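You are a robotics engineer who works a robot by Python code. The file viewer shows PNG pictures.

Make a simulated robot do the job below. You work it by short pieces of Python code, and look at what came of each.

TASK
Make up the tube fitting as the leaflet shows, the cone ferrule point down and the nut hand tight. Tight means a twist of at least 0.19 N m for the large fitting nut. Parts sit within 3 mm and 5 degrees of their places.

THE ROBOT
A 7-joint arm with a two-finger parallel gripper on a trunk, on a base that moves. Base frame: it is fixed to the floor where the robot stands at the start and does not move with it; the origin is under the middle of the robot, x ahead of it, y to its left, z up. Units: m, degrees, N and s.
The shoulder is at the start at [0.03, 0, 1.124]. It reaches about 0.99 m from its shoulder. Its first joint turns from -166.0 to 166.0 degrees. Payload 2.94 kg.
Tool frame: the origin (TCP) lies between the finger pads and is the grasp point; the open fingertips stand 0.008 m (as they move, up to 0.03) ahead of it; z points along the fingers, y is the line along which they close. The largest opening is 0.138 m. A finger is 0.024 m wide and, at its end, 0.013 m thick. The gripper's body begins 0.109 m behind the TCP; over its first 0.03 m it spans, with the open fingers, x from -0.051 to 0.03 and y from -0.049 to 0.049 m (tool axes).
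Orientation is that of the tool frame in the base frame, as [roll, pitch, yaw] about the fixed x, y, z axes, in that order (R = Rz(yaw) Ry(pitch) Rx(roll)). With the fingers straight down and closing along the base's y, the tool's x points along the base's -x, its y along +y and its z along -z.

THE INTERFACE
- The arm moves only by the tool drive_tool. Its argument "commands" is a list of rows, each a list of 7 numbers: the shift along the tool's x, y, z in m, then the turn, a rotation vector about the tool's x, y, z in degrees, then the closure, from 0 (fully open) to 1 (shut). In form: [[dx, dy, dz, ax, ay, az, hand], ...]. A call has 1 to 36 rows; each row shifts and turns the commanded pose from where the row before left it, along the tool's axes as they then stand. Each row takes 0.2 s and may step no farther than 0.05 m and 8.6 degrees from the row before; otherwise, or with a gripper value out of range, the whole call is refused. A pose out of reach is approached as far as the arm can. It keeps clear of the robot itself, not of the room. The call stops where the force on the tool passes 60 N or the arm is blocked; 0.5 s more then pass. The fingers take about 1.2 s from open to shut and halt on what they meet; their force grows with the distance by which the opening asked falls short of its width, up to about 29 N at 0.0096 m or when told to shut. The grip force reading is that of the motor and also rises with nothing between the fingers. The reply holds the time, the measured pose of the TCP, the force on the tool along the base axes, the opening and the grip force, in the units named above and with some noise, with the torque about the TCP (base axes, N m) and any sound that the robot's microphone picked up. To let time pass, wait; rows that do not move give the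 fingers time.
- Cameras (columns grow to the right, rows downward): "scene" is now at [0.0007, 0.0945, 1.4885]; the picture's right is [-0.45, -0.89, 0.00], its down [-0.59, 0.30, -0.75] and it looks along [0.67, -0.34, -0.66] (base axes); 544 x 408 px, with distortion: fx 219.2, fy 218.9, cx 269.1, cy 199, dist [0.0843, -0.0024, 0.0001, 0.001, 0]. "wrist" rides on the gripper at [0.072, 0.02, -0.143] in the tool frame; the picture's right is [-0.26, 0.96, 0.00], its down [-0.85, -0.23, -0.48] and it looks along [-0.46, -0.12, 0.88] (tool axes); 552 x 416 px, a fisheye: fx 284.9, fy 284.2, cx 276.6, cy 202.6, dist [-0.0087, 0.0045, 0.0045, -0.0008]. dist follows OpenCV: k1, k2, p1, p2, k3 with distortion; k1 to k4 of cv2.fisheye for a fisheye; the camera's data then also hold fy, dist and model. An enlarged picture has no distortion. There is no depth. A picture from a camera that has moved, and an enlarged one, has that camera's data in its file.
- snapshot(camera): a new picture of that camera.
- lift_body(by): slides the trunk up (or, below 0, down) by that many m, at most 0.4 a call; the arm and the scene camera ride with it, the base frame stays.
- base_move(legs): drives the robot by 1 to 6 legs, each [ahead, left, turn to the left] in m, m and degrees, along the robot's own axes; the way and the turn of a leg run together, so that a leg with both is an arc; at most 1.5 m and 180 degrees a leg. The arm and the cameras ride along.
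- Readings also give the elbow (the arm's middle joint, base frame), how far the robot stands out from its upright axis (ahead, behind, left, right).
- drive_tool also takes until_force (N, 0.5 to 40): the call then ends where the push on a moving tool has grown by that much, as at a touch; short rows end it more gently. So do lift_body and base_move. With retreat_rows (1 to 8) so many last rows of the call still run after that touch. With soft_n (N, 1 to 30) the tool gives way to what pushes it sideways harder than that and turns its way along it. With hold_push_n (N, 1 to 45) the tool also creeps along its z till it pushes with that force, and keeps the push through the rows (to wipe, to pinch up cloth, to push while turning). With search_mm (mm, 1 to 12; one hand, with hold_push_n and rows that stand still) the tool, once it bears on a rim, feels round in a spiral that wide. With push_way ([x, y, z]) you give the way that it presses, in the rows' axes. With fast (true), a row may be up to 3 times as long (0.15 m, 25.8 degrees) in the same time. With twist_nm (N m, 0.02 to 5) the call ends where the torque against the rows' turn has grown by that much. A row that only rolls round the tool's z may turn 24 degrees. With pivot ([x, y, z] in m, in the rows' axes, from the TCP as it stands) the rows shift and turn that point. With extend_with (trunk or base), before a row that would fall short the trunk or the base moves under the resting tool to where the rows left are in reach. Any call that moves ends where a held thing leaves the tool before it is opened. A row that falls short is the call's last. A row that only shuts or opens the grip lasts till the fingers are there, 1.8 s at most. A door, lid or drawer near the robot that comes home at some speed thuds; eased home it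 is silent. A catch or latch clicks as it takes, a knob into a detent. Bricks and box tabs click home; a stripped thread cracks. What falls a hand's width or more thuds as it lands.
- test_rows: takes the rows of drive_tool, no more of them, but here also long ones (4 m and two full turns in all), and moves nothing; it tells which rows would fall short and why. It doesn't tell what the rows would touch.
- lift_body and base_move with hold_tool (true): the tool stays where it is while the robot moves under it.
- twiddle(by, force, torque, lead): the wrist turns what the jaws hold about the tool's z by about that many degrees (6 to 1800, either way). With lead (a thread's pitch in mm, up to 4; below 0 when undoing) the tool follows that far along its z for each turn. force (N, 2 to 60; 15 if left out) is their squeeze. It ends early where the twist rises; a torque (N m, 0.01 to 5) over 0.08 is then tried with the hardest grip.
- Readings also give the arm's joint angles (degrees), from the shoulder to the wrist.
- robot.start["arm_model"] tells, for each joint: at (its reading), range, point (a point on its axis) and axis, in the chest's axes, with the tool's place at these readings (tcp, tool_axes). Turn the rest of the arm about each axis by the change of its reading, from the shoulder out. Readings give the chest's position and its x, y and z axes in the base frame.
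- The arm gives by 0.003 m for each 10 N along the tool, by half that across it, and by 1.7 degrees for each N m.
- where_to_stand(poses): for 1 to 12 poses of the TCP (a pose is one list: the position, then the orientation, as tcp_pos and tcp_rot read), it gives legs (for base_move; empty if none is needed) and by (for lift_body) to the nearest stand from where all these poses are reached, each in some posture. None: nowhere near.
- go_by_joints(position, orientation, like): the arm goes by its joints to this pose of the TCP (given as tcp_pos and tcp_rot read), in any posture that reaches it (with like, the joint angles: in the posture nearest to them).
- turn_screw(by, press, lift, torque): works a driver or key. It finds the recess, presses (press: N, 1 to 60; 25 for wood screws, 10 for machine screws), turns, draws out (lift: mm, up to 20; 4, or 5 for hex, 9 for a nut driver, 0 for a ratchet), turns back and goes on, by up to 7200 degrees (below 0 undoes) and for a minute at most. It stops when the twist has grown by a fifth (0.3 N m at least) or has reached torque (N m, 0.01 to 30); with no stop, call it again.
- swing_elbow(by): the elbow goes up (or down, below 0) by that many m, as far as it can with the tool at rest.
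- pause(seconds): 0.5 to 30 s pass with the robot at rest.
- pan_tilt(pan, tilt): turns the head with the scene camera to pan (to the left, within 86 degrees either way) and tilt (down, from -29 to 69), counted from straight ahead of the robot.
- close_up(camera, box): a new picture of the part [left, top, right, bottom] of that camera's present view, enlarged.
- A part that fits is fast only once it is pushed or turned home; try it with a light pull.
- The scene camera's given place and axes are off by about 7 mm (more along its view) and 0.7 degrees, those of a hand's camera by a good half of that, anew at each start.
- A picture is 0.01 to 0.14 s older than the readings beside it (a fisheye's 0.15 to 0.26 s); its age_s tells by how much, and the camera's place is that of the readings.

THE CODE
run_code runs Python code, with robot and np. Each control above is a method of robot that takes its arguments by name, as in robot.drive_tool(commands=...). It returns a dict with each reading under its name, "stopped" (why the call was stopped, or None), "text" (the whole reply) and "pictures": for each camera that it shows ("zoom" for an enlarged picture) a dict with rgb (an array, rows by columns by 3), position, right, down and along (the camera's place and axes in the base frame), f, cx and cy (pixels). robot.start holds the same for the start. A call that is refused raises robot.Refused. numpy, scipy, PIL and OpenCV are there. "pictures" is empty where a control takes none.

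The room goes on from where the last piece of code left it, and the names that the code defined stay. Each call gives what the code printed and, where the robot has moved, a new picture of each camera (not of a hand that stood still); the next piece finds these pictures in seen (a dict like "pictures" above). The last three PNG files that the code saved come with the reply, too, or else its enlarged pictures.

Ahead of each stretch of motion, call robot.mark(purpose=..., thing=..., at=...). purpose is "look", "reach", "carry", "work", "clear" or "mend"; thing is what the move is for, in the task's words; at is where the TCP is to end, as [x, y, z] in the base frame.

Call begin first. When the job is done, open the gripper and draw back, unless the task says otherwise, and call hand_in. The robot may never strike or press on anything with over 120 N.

Request:
begin()

```text
The code runs in /workdir/runs/start0.
clock: 0.0
tcp_pos: [0.1892, -0.2828, 1.0736]
tcp_rot: [-179.9, 0.1, -179.9]
force: [0.5, -0.6, -0.4]
torque: [0.01, -0.01, 0.02]
grip_width: 0.1378
finger_force: 0.1
joint angles: [9.4, -7.8, -47.5, 124.3, -6.5, 61.2, -53.5]
elbow: [-0.0008, -0.0191, 1.4821]
trunk travel left (down, up): [-0.344, 0.109]
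robot x, y, heading: [-0.0009, -0.0011, -0.1]
stands out: [0.283, 0.283, 0.283, 0.375]
chest position: [0.0009, -0.0004, 1.1239]
chest axes: [[1.0, 0.0, 0.0], [0.0, 1.0, 0.0], [0.0, 0.0, 1.0]]
head pan, tilt: [-26.7, 41.1]
at 0 s; pictures: scene, wrist
```

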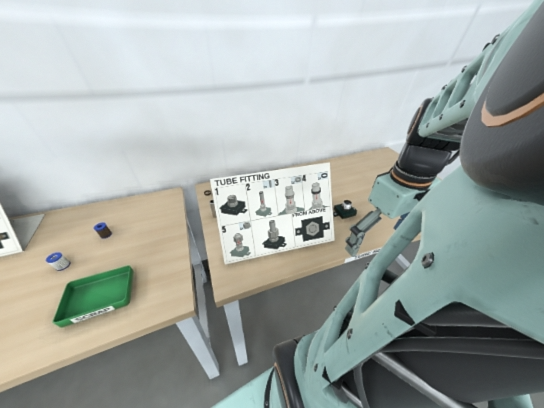

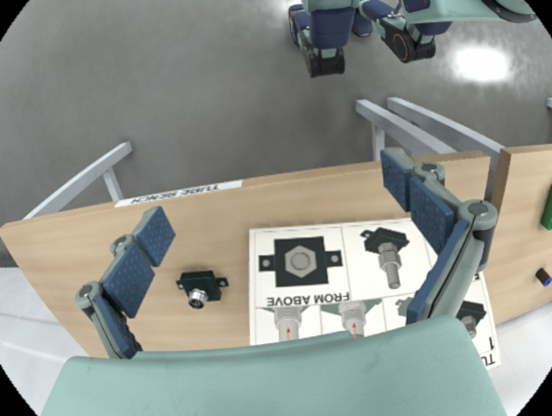

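```python
from PIL import Image
import cv2, json
print(robot.start.keys())
print(robot.start['arm_model'])
for k,v in robot.start['pictures'].items():
    print(k,{a:b for a,b in v.items() if a!='rgb'})
r=robot.close_up(camera='scene',box=[200,155,345,270])
print(r['text'])
z=r['pictures']['zoom']; print(z['rgb'].shape,{a:b for a,b in z.items() if a!='rgb'})
Image.fromarray(z['rgb']).save('a.png')
r=robot.close_up(camera='scene',box=[300,140,450,280])
Image.fromarray(r['pictures']['zoom']['rgb']).save('b.png')
r=robot.close_up(camera='scene',box=[0,170,240,350])
Image.fromarray(r['pictures']['zoom']['rgb']).save('c.png')
```

```text
dict_keys(['stopped', 'text', 'clock', 'tcp_pos', 'tcp_rot', 'force', 'torque', 'grip_width', 'finger_force', 'joint angles', 'elbow', 'trunk travel left (down, up)', 'robot x, y, heading', 'stands out', 'chest position', 'chest axes', 'head pan, tilt', 'pictures', 'arm_model'])
{'at': [9.44, -7.8, -47.45, 124.26, -6.55, 61.19, -53.46], 'range': [[-164.0, 164.0], [-84.0, 118.0], [-147.0, 147.0], [2.0, 147.0], [-164.0, 164.0], [-115.0, 115.0], [-172.0, 172.0]], 'point': [[0.03, 0.0, -0.14], [0.03, 0.0, 0.0], [0.0156, 0.0024, 0.107], [0.0003, -0.0206, 0.3598], [0.0653, -0.1149, 0.3356], [0.1895, -0.2825, 0.2209], [0.1895, -0.2825, 0.1509]], 'axis': [[0.0, 0.0, -1.0], [0.164, 0.9865, 0.0], [-0.1338, 0.0222, 0.9908], [0.8309, 0.5473, 0.1], [0.5217, -0.704, -0.4819], [0.8035, 0.5953, 0.0001], [0.0001, 0.0, -1.0]], 'slides': [False, False, False, False, False, False, False], 'tcp': [0.1895, -0.2825, -0.0511], 'tool_axes': [[-1.0, 0.0001, -0.0001], [0.0001, 1.0, 0.0], [0.0001, 0.0, -1.0]]}
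scene {'position': array([7.0000e-04, 9.4500e-02, 1.4885e+00]), 'right': array([-0.449 , -0.8936,  0.    ]), 'down': array([-0.588 ,  0.2954, -0.753 ]), 'along': array([ 0.6729, -0.3381, -0.658 ]), 'f': 219.2, 'cx': 269.1, 'cy': 199.0, 'fy': 218.9, 'dist': array([ 0.0843, -0.0024,  0.0001,  0.001 ,  0.    ]), 'model': 'radial', 'age_s': 0.038}
wrist {'position': array([ 0.1173, -0.2635,  1.2155]), 'right': array([2.629e-01, 9.648e-01, 5.000e-04]), 'down': array([ 0.8484, -0.2315,  0.476 ]), 'along': array([ 0.4593, -0.1246, -0.8795]), 'f': 284.9, 'cx': 276.6, 'cy': 202.6, 'fy': 284.2, 'dist': array([-0.0087,  0.0045,  0.0045, -0.0008]), 'model': 'fisheye', 'age_s': 0.198}
3.58 times; it has an f, cx and cy of its own
(410, 544, 3) {'position': array([7.0000e-04, 9.4500e-02, 1.4885e+00]), 'right': array([-0.449 , -0.8936,  0.    ]), 'down': array([-0.588 ,  0.2954, -0.753 ]), 'along': array([ 0.6729, -0.3381, -0.658 ]), 'f': 785.3, 'cx': 260.3, 'cy': 157.1, 'age_s': 0.038}
at 0 s; pictures: a.png, b.png, c.png
```

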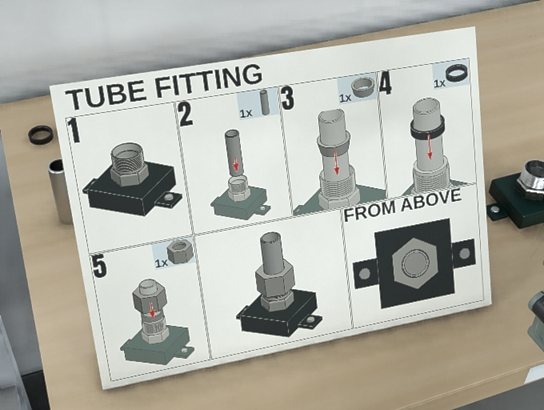

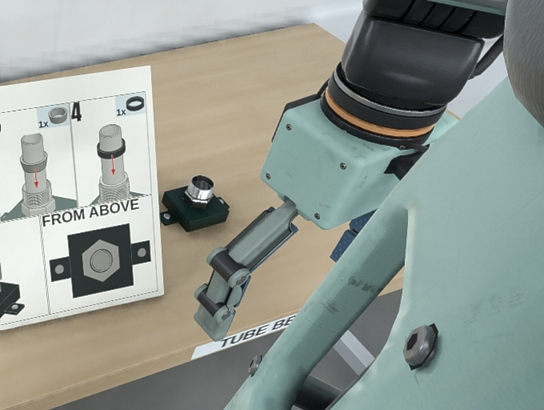

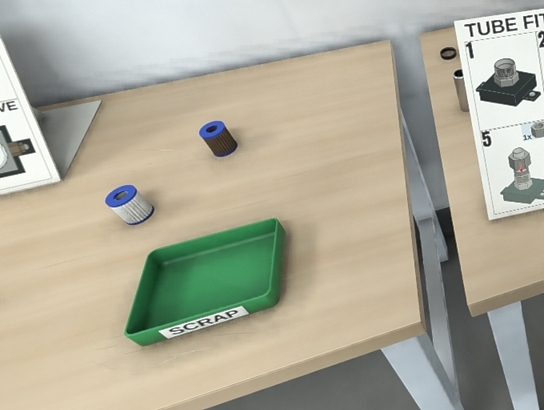

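```python
def zoom(cam,box,name=None,scale=1):
    r=robot.close_up(camera=cam,box=[int(b) for b in box]); z=r['pictures']['zoom']
    if name:
        im=Image.fromarray(z['rgb'])
        if scale!=1: im=im.resize((int(im.width*scale),int(im.height*scale)),Image.BICUBIC)
        im.save(name)
    return z
z1=zoom('scene',[265,165,335,220],'a.png',2)
z2=zoom('scene',[180,175,250,228],'b.png',2)
z3=zoom('wrist',[240,210,440,350],'c.png',2)
```

```text
at 0 s; pictures: a.png, b.png, c.png
```

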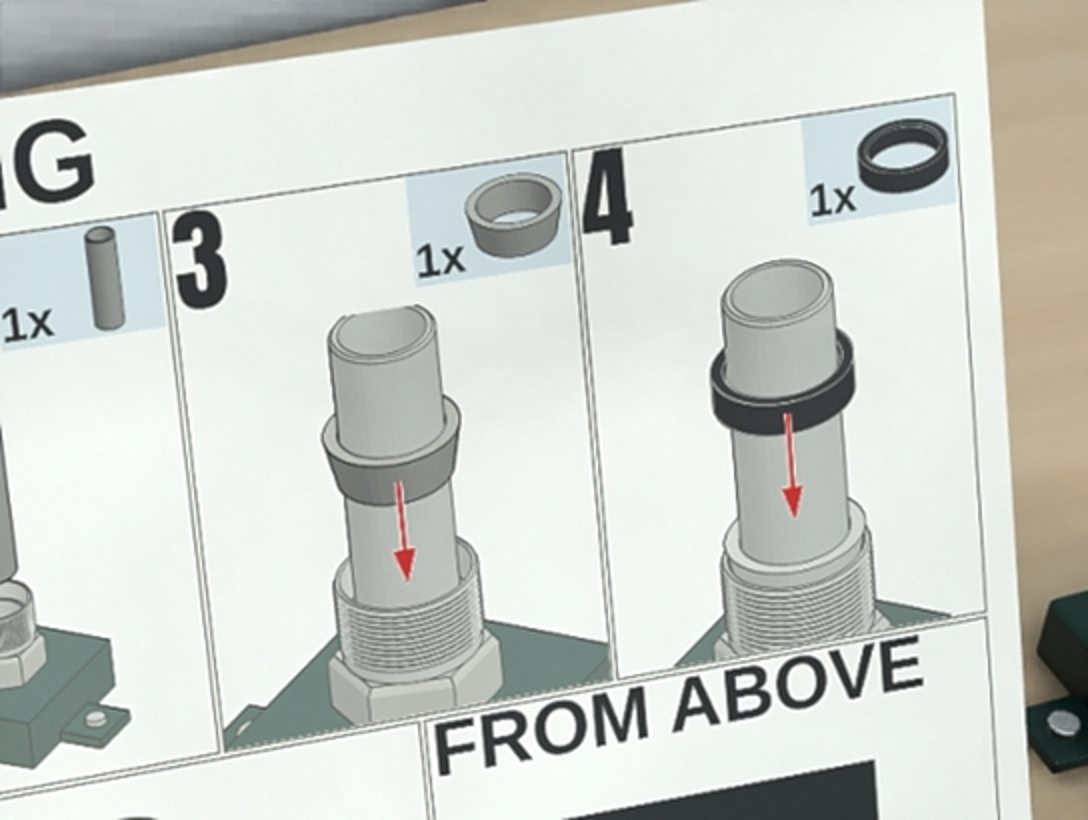

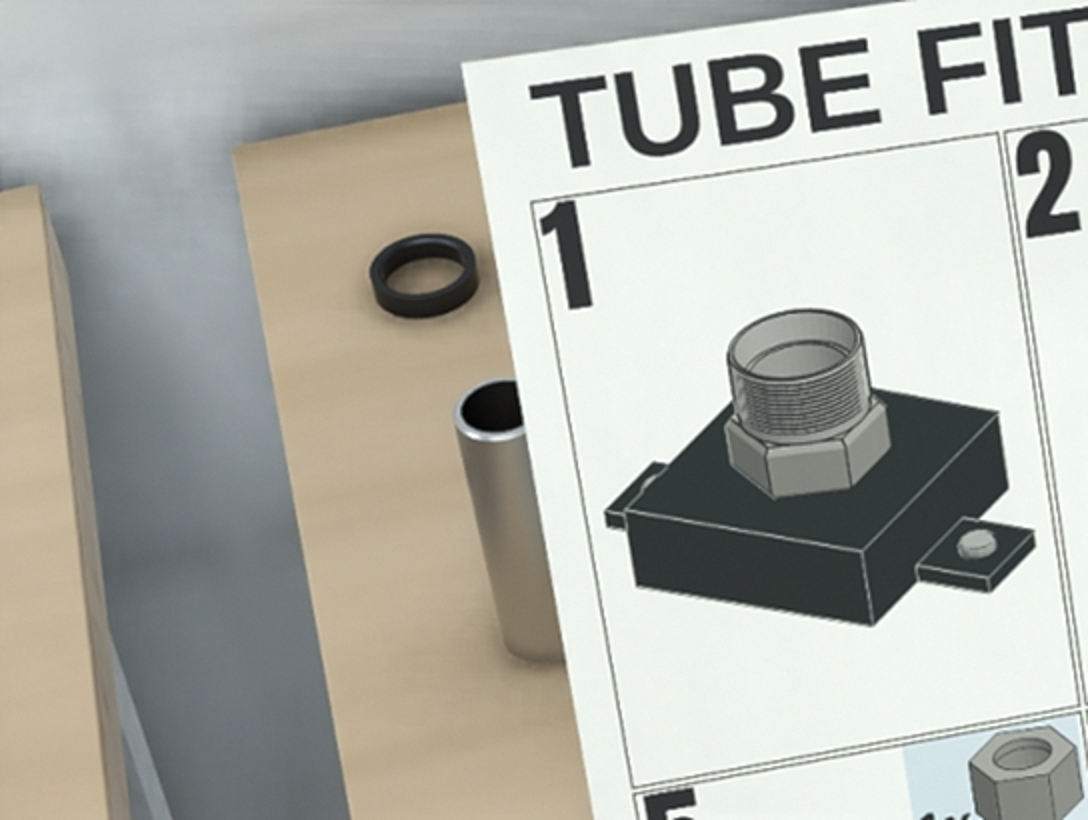

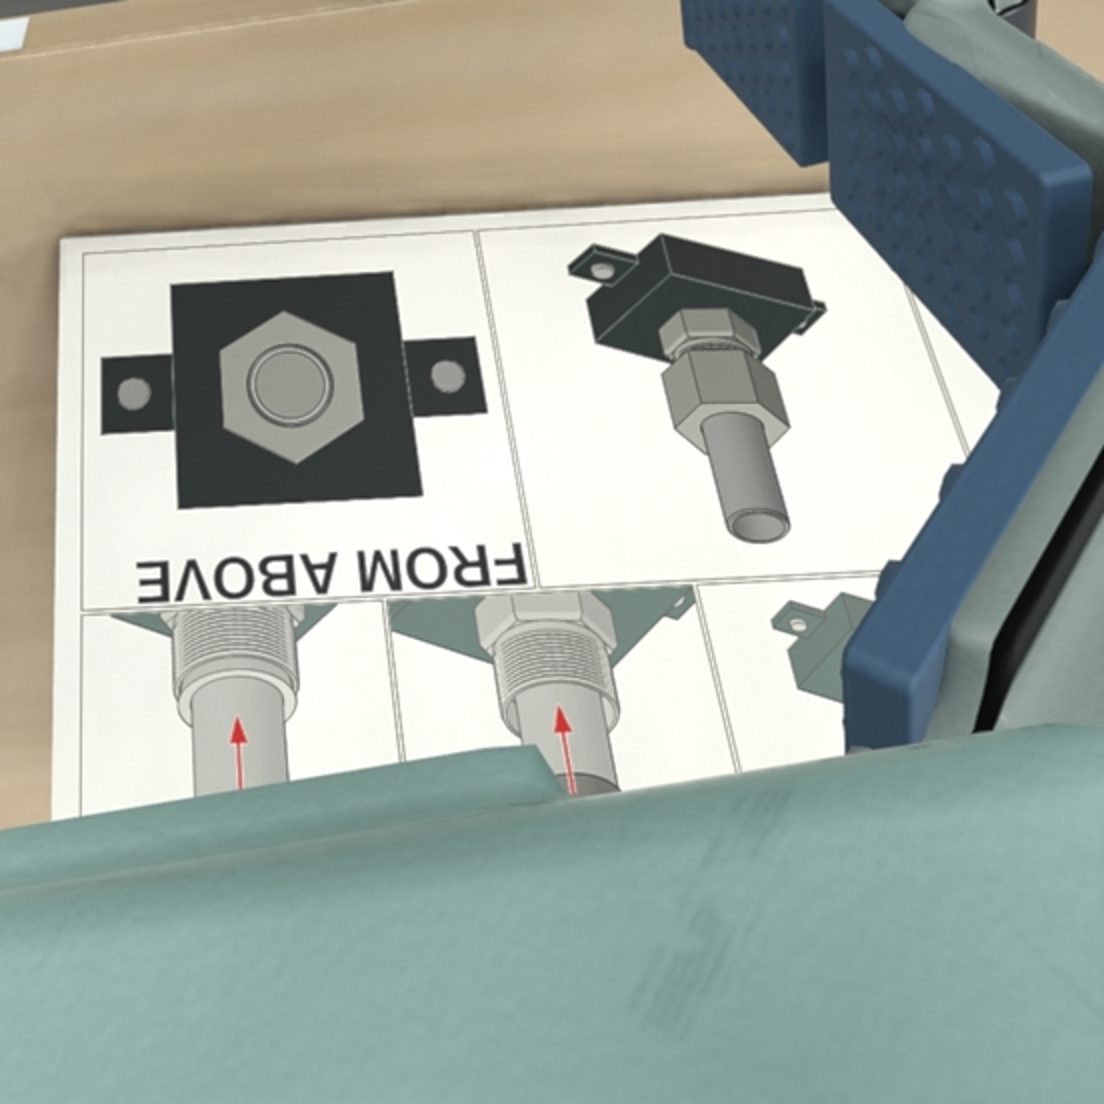

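```python
from scipy.spatial.transform import Rotation as Rot
from scipy.optimize import least_squares
np.set_printoptions(precision=4,suppress=True,linewidth=150)
def KK(p): return np.array([[p['f'],0,p['cx']],[0,p.get('fy',p['f']),p['cy']],[0,0,1.]])
def RR(p):
    M=np.array([p['right'],p['down'],p['along']],float).T
    u,s,vt=np.linalg.svd(M); return u@vt
def ray(p,uv):
    uv=np.array(uv,float).reshape(-1,1,2); m=p.get('model')
    if m=='fisheye': n=cv2.fisheye.undistortPoints(uv,KK(p),np.array(p['dist'],float)).reshape(-1,2)
    elif m is not None and 'dist' in p: n=cv2.undistortPoints(uv,KK(p),np.array(p['dist'],float)).reshape(-1,2)
    else: n=(uv.reshape(-1,2)-[p['cx'],p['cy']])/[p['f'],p.get('fy',p['f'])]
    d=np.c_[n,np.ones(len(n))]@RR(p).T
    d/=np.linalg.norm(d,axis=1)[:,None]
    return d[0] if len(d)==1 else d
def proj(p,X):
    X=np.array(X,float).reshape(-1,3); c=(X-p['position'])@RR(p); m=p.get('model')
    if m=='fisheye': uv=cv2.fisheye.projectPoints(c.reshape(-1,1,3),np.zeros(3),np.zeros(3),KK(p),np.array(p['dist'],float))[0].reshape(-1,2)
    elif m is not None and 'dist' in p: uv=cv2.projectPoints(c,np.zeros(3),np.zeros(3),KK(p),np.array(p['dist'],float))[0].reshape(-1,2)
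    else: uv=c[:,:2]/c[:,2:]*[p['f'],p.get('fy',p['f'])]+[p['cx'],p['cy']]
    return uv[0] if len(uv)==1 else uv
def onz(p,uv,z):
    d=ray(p,uv); o=np.array(p['position'])
    if d.ndim==1: return o+d*(z-o[2])/d[2]
    return o+d*((z-o[2])/d[:,2])[:,None]
def tri(obs):
    A=np.zeros((3,3));b=np.zeros(3)
    for p,uv in obs:
        d=ray(p,uv);M=np.eye(3)-np.outer(d,d);A+=M;b+=M@p['position']
    X=np.linalg.solve(A,b)
    return X,[float(np.linalg.norm(np.cross(X-p['position'],ray(p,uv)))) for p,uv in obs]
S0=robot.start['pictures']['scene'];W0=robot.start['pictures']['wrist']
zs_body=zoom('scene',[315,185,385,238],'a.png',2)
zw_body=zoom('wrist',[160,250,250,325],'b.png',2)
Image.fromarray(S0['rgb']).resize((1632,1224),Image.BICUBIC).save('c.png')
print(zs_body['rgb'].shape,zw_body['rgb'].shape)
print('leaflet BR',tri([(S0,(334.5,241)),(W0,(249,229))]))
```

```text
(410, 544, 3) (552, 552, 3)
leaflet BR (array([ 0.3809, -0.3874,  0.7827]), [0.0020203516382544186, 0.0020203516382544333])
at 0 s; pictures: a.png, b.png, c.png
```

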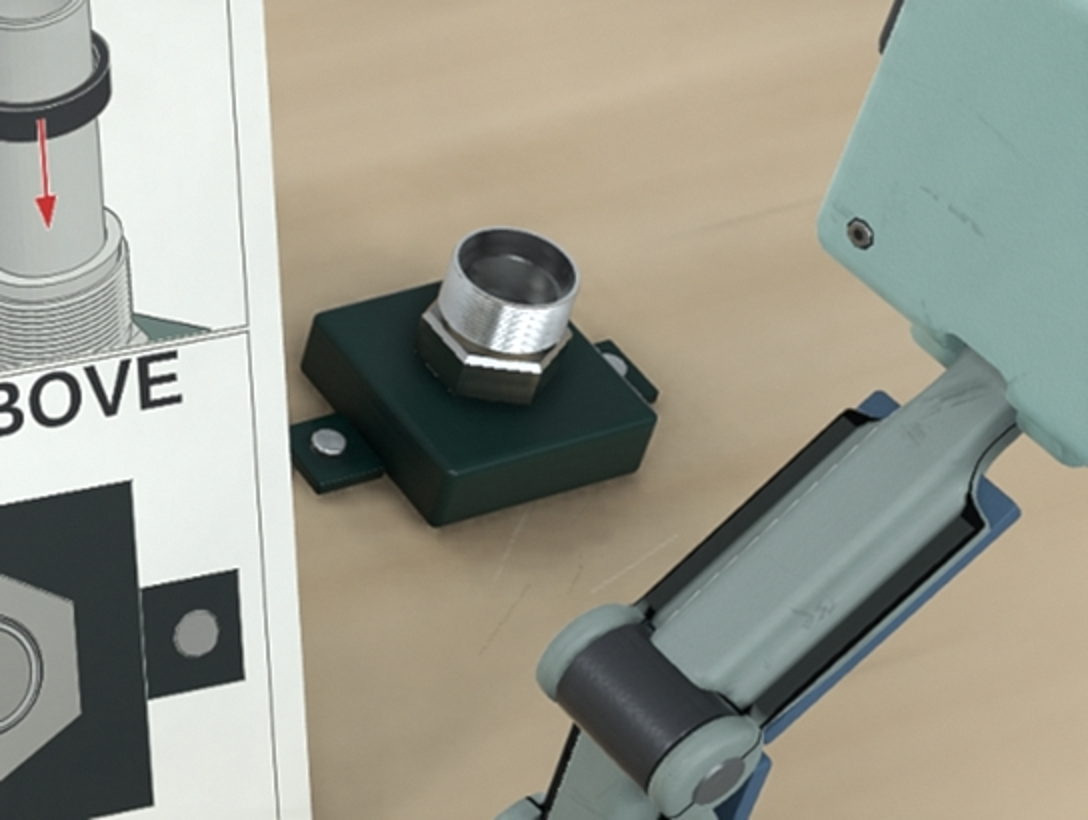

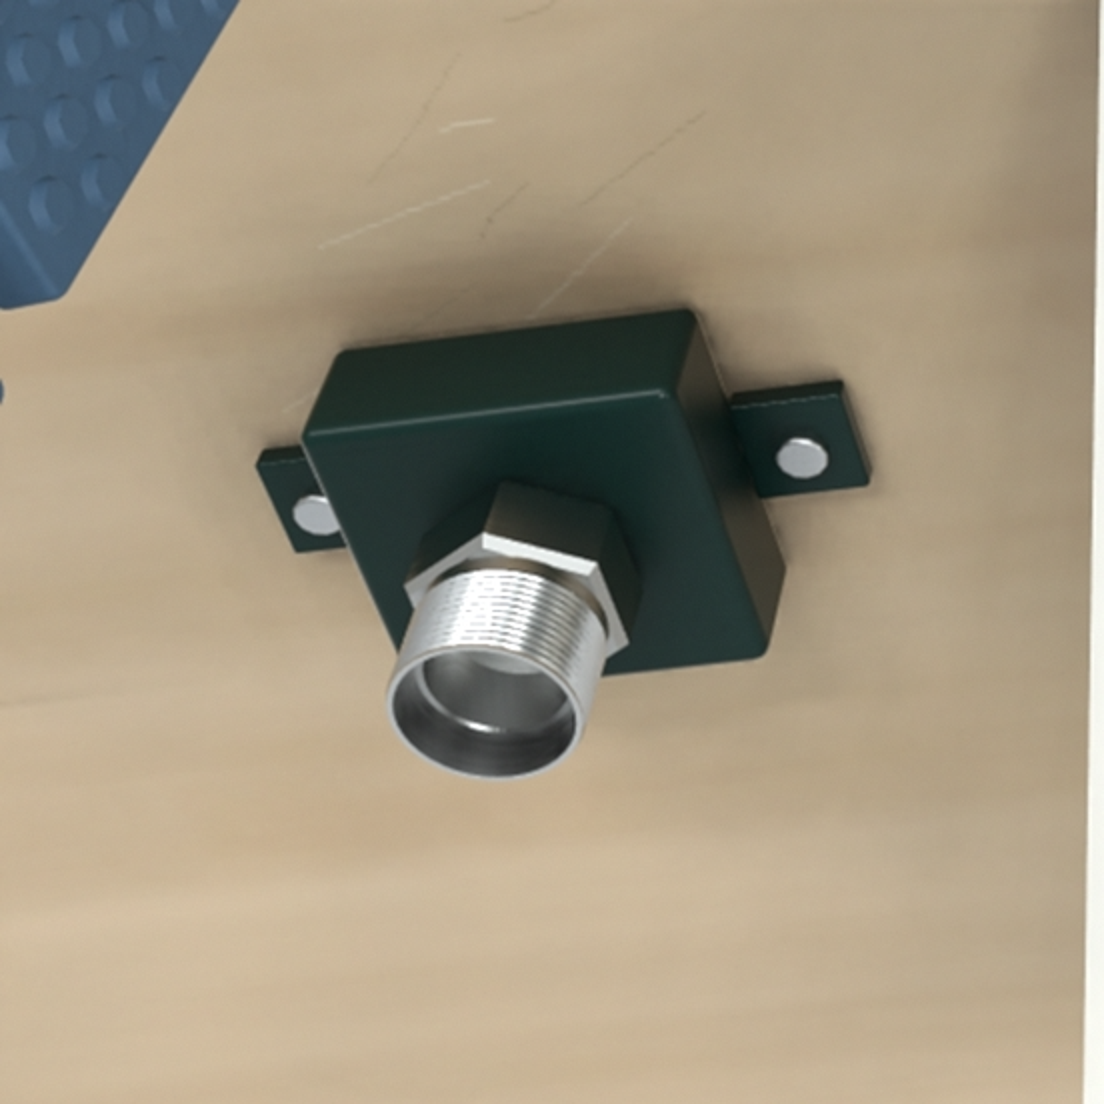

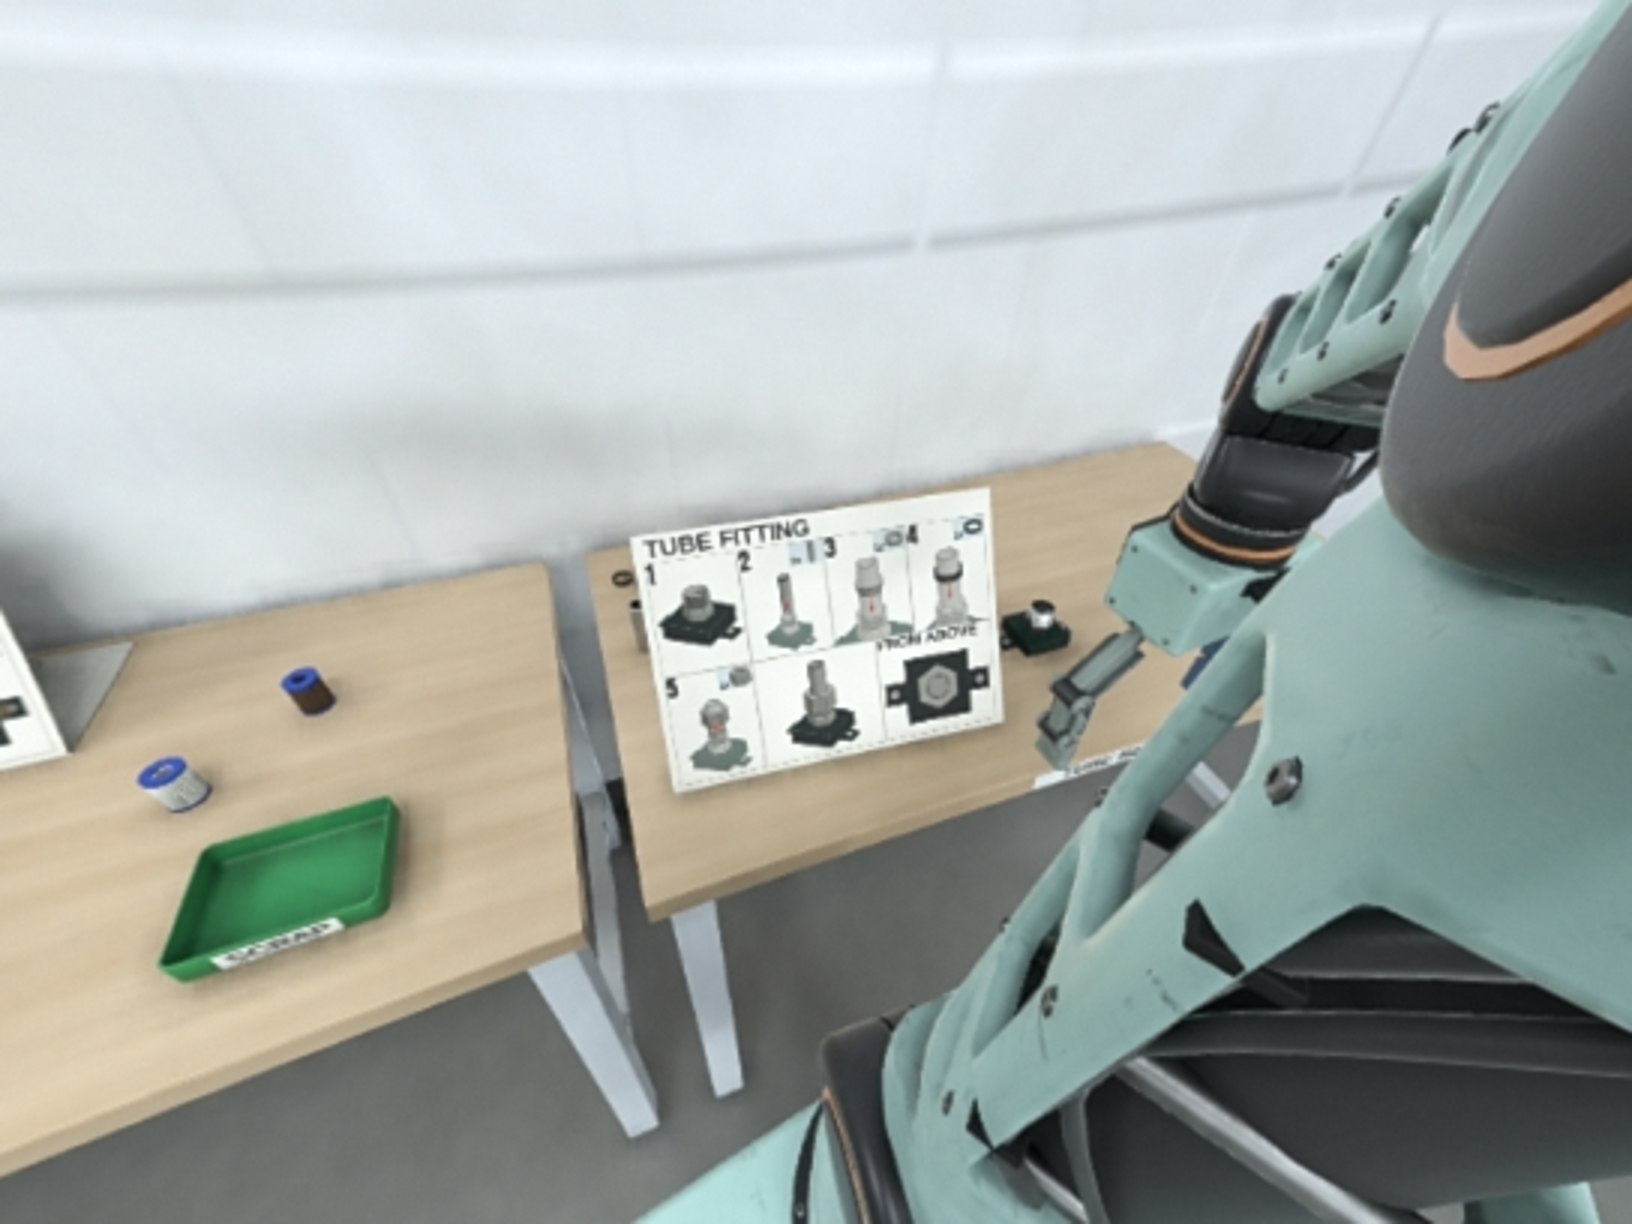

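```python
h=lambda *a:(np.array(a,float)+.5)/2-.5
print('body top',tri([(zs_body,h(517,267)),(zw_body,h(486,712))]))
print('screw L',tri([(zs_body,h(328,441)),(zw_body,h(802,459))]))
print('block corner bottom',tri([(zs_body,h(435,528)),(zw_body,h(694,309))]))
print('block corner top',tri([(zs_body,h(449,474)),(zw_body,h(668,392))]))
print('block corner bottom R',tri([(zs_body,h(641,470)),(zw_body,h(340,351))]))
t=lambda *a:(np.array(a,float)+.5)/3-.5
print('leaf TL',tri([(S0,t(630,536)),(W0,(500,364))]))
for zt in (0.78,):
    for n,uv in dict(BL=t(677,794),BR=t(1004,722),benchFL=t(648,908),benchBL=t(586,553),benchBR=t(1163,441),ring=t(622,580),tube=t(645,650),lab=t(1036,776)).items():
        print(n,onz(S0,uv,zt))
print('ring',onz(z2,h(424,265),0.787),onz(z2,h(370,277),0.787),onz(z2,h(478,258),0.787))
print('tube base',onz(z2,h(545,635),0.78))
for zz in (.85,.86,.87,.88):print('tube top',onz(z2,h(497,409),zz))
print(onz(S0,t(989,488),0.97))
zoom('wrist',[400,230,552,400],'a.png',2);
```

```text
body top (array([ 0.4818, -0.5245,  0.8535]), [0.0016535597100570904, 0.001653559710057231])
screw L (array([ 0.4927, -0.481 ,  0.7947]), [0.0015577378193724516, 0.0015577378193726429])
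block corner bottom (array([ 0.4551, -0.4893,  0.7902]), [0.0018267635858871798, 0.0018267635858870454])
block corner top (array([ 0.4572, -0.491 ,  0.8093]), [0.001856454473750476, 0.0018564544737505544])
block corner bottom R (array([ 0.4451, -0.5558,  0.7926]), [0.002076838862850965, 0.002076838862850747])
leaf TL (array([0.6133, 0.0053, 1.0615]), [0.0028911664967124925, 0.002891166496712395])
BL [0.4738 0.0349 0.78  ]
BR [ 0.383  -0.3897  0.78  ]
benchFL [0.3589 0.1027 0.78  ]
benchBL [1.0085 0.026  0.78  ]
benchBR [ 0.8432 -1.1894  0.78  ]
ring [ 0.9068 -0.0105  0.78  ]
tube [0.7291 0.0017 0.78  ]
lab [ 0.3003 -0.3704  0.78  ]
ring [ 0.9043 -0.0132  0.787 ] [0.9061 0.0041 0.787 ] [ 0.9    -0.0299  0.787 ]
tube base [ 0.7293 -0.0015  0.78  ]
tube top [ 0.7505 -0.0052  0.85  ]
tube top [ 0.7387 -0.0037  0.86  ]
tube top [ 0.727  -0.0021  0.87  ]
tube top [ 0.7153 -0.0006  0.88  ]
[ 0.6313 -0.5187  0.97  ]
at 0 s; pictures: a.png
```

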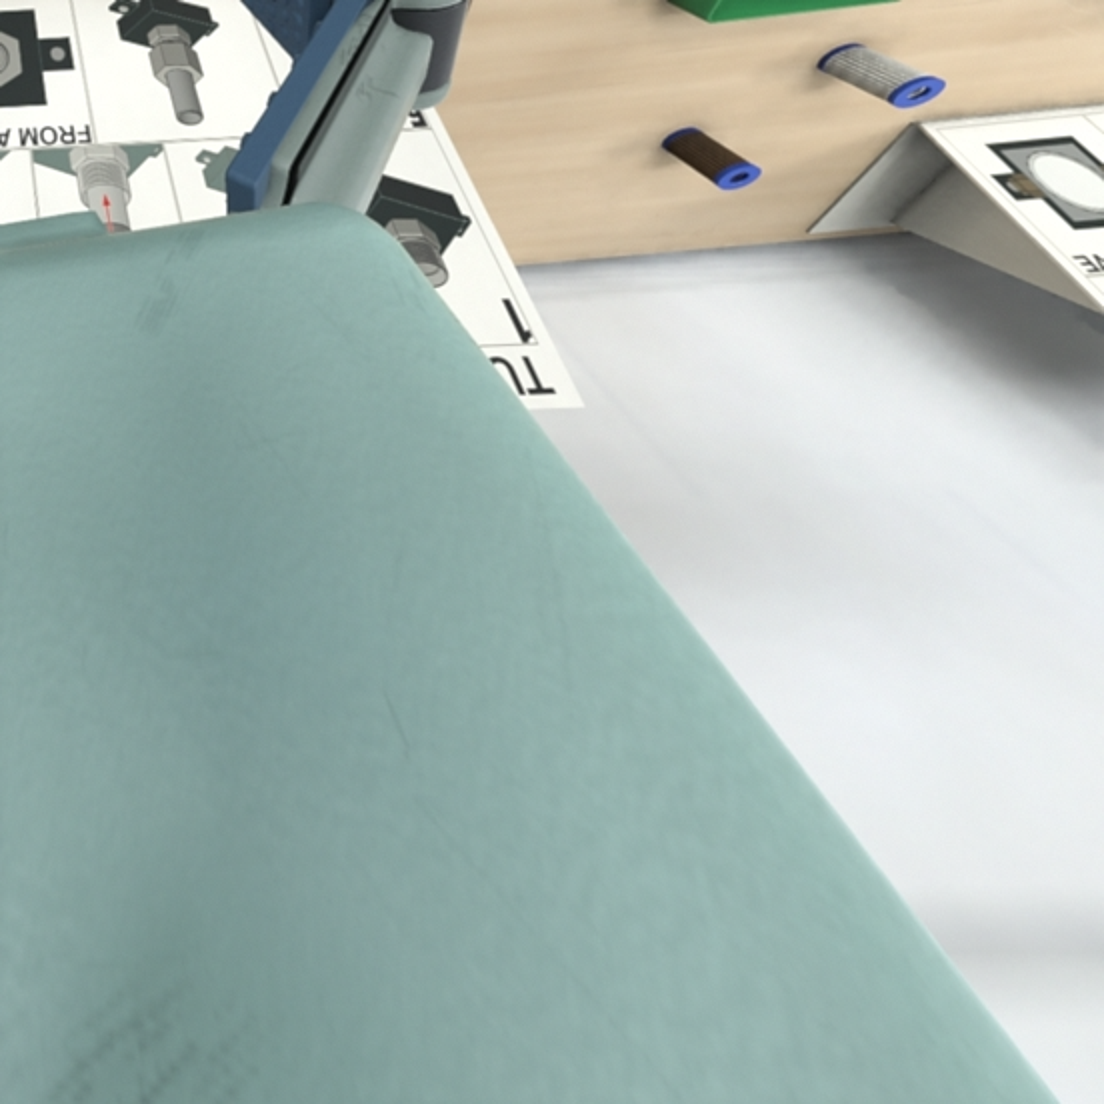

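```python
for name,poses in dict(ring=[[0.893,-0.012,0.80,180,0,90]],tube=[[0.72,0,0.865,180,0,90]],body=[[0.482,-0.524,0.87,180,0,180]],
   all=[[0.893,-0.012,0.80,180,0,90],[0.72,0,0.865,180,0,90],[0.482,-0.524,0.87,180,0,180]]).items():
    try:
        r=robot.where_to_stand(poses=poses); print(name,r['text'])
    except Exception as e: print(name,e)
print('wall/floor',onz(S0,t(1190,432),0),onz(W0,(5,267),0))
print('legs',onz(S0,t(730,1095),0),onz(S0,t(643,1133),0),onz(W0,(125,145),0),onz(W0,(361,102),0),onz(W0,(392,100),0))
print('wheels',onz(W0,(325,72),0.03),onz(W0,(410,60),0.03))
zoom('wrist',[260,0,552,200],'a.png',2);
zoom('scene',[100,60,420,230],'b.png',2);
Image.fromarray(W0['rgb']).resize((1656,1248),Image.BICUBIC).save('c.png')
```

```text
ring legs: [[0.375, -0.3, 0.0], [0.0, 0.0, 15.0]]
by: -0.3
tube legs: [[0.15, -0.225, 0.0]]
by: 0.0
body legs: [[0.075, -0.15, 0.0]]
by: 0.0
all legs: [[0.375, -0.3, 0.0], [0.0, 0.0, 15.0]]
by: -0.3
wall/floor [ 1.7752 -2.7734  0.    ] [ 0.7461 -2.9909  0.    ]
legs [0.3696 0.0676 0.    ] [0.3917 0.2193 0.    ] [ 0.2498 -1.0634  0.    ] [0.3683 0.0485 0.    ] [0.3861 0.195  0.    ]
wheels [ 0.2051 -0.0831  0.03  ] [0.2158 0.3019 0.03  ]
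at 0 s; pictures: scene, wrist, a.png, b.png, c.png
```

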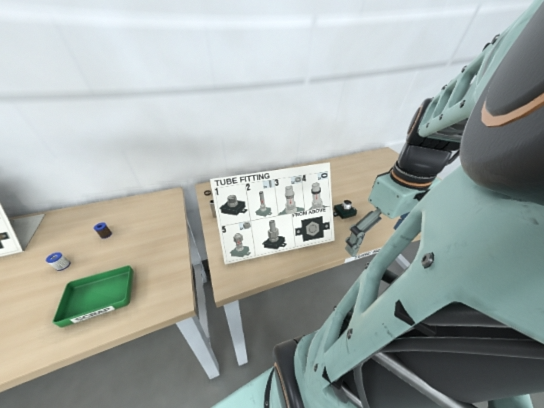

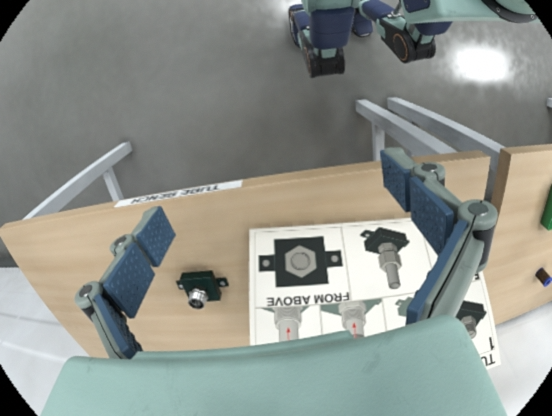

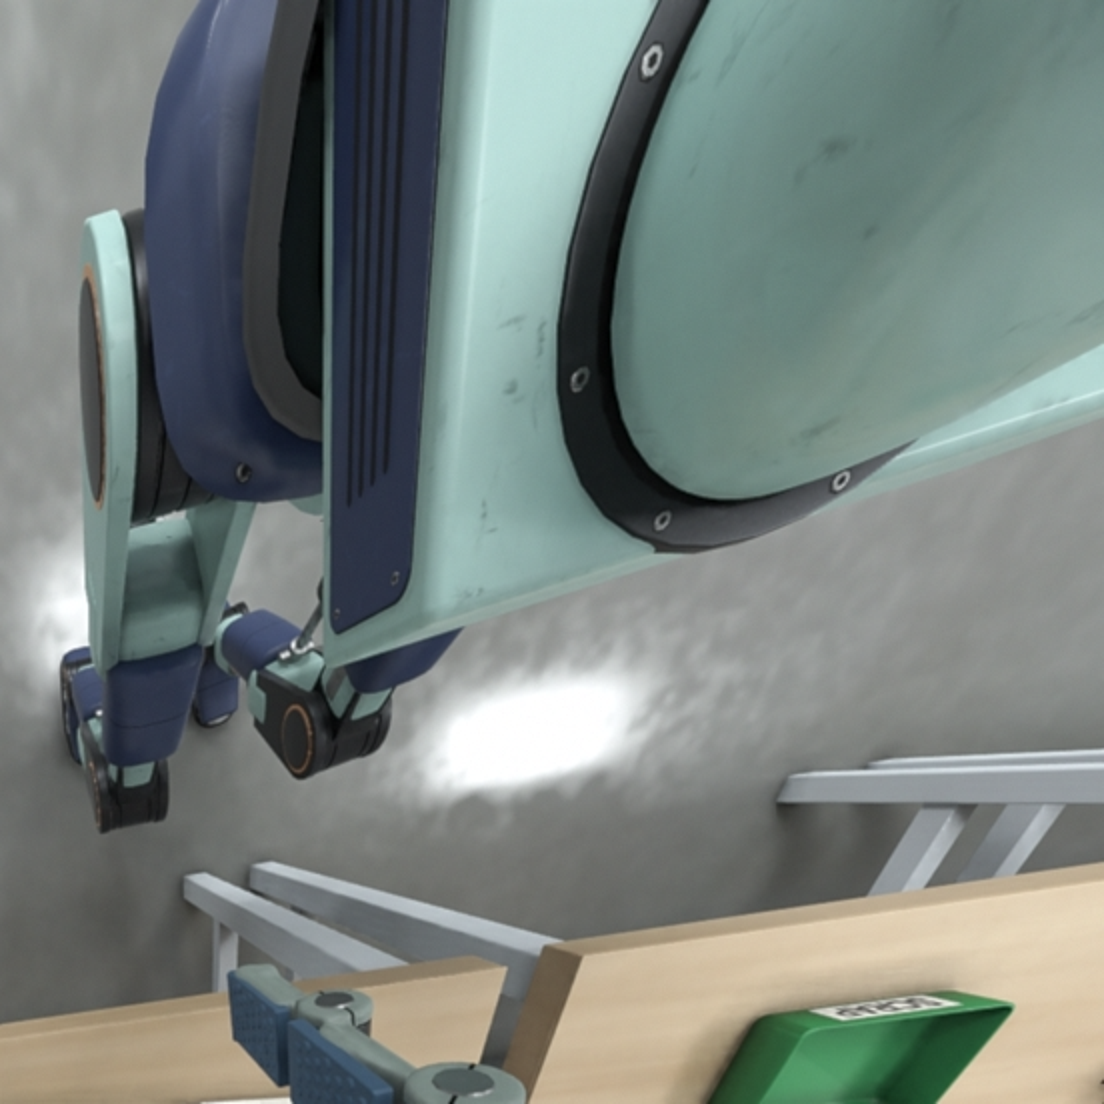

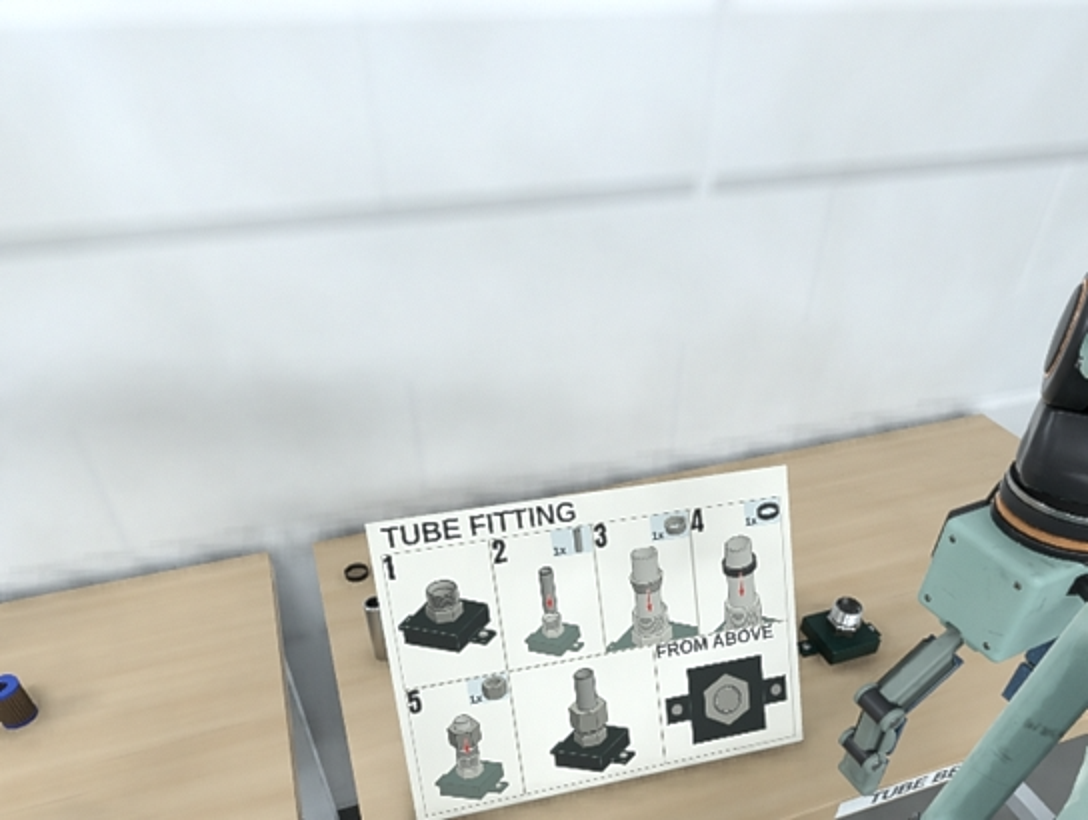

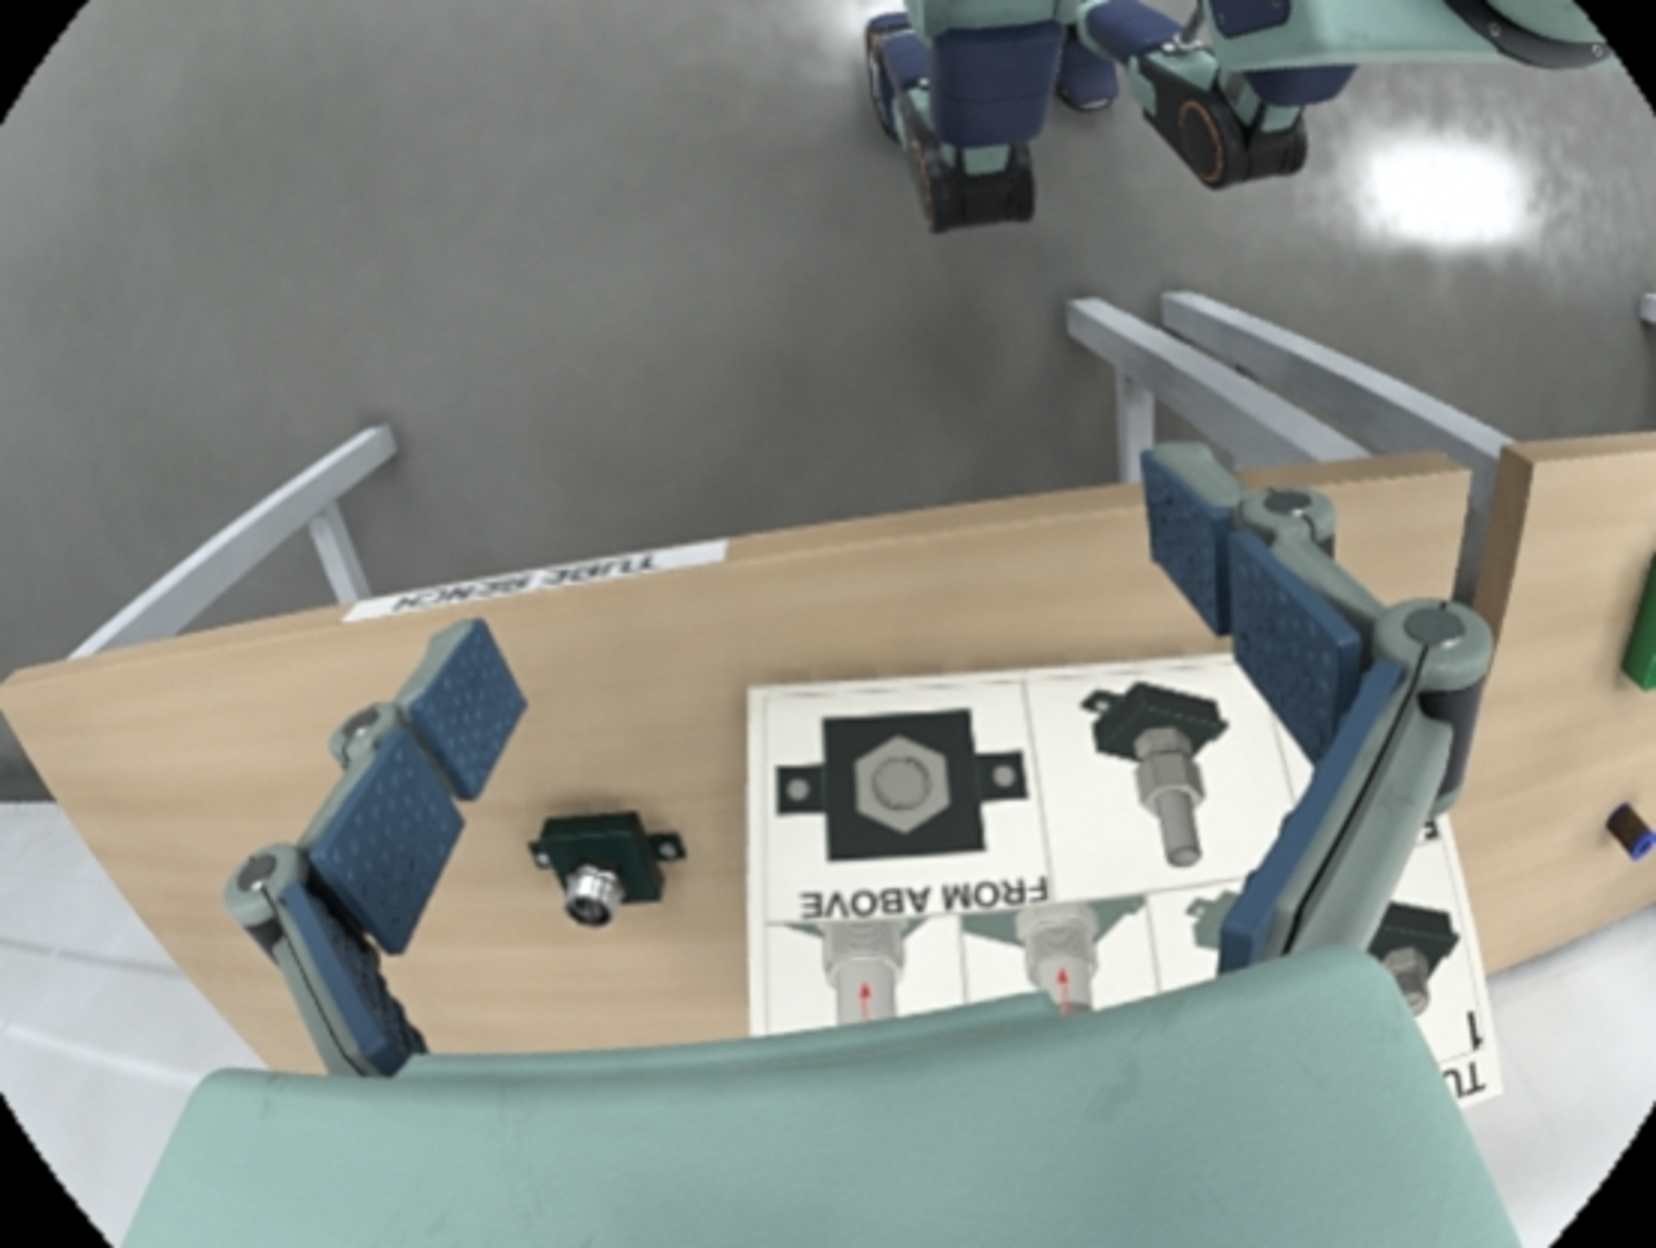

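```python
zg=zoom('scene',[150,180,260,330],'a.png',2)
print(onz(S0,t(612,780),0))
zl=zoom('wrist',[260,0,460,100],'b.png',2)
zr=zoom('wrist',[0,180,140,370],'c.png',2)
```

```text
[1.1108 0.1051 0.    ]
at 0 s; pictures: a.png, b.png, c.png
```

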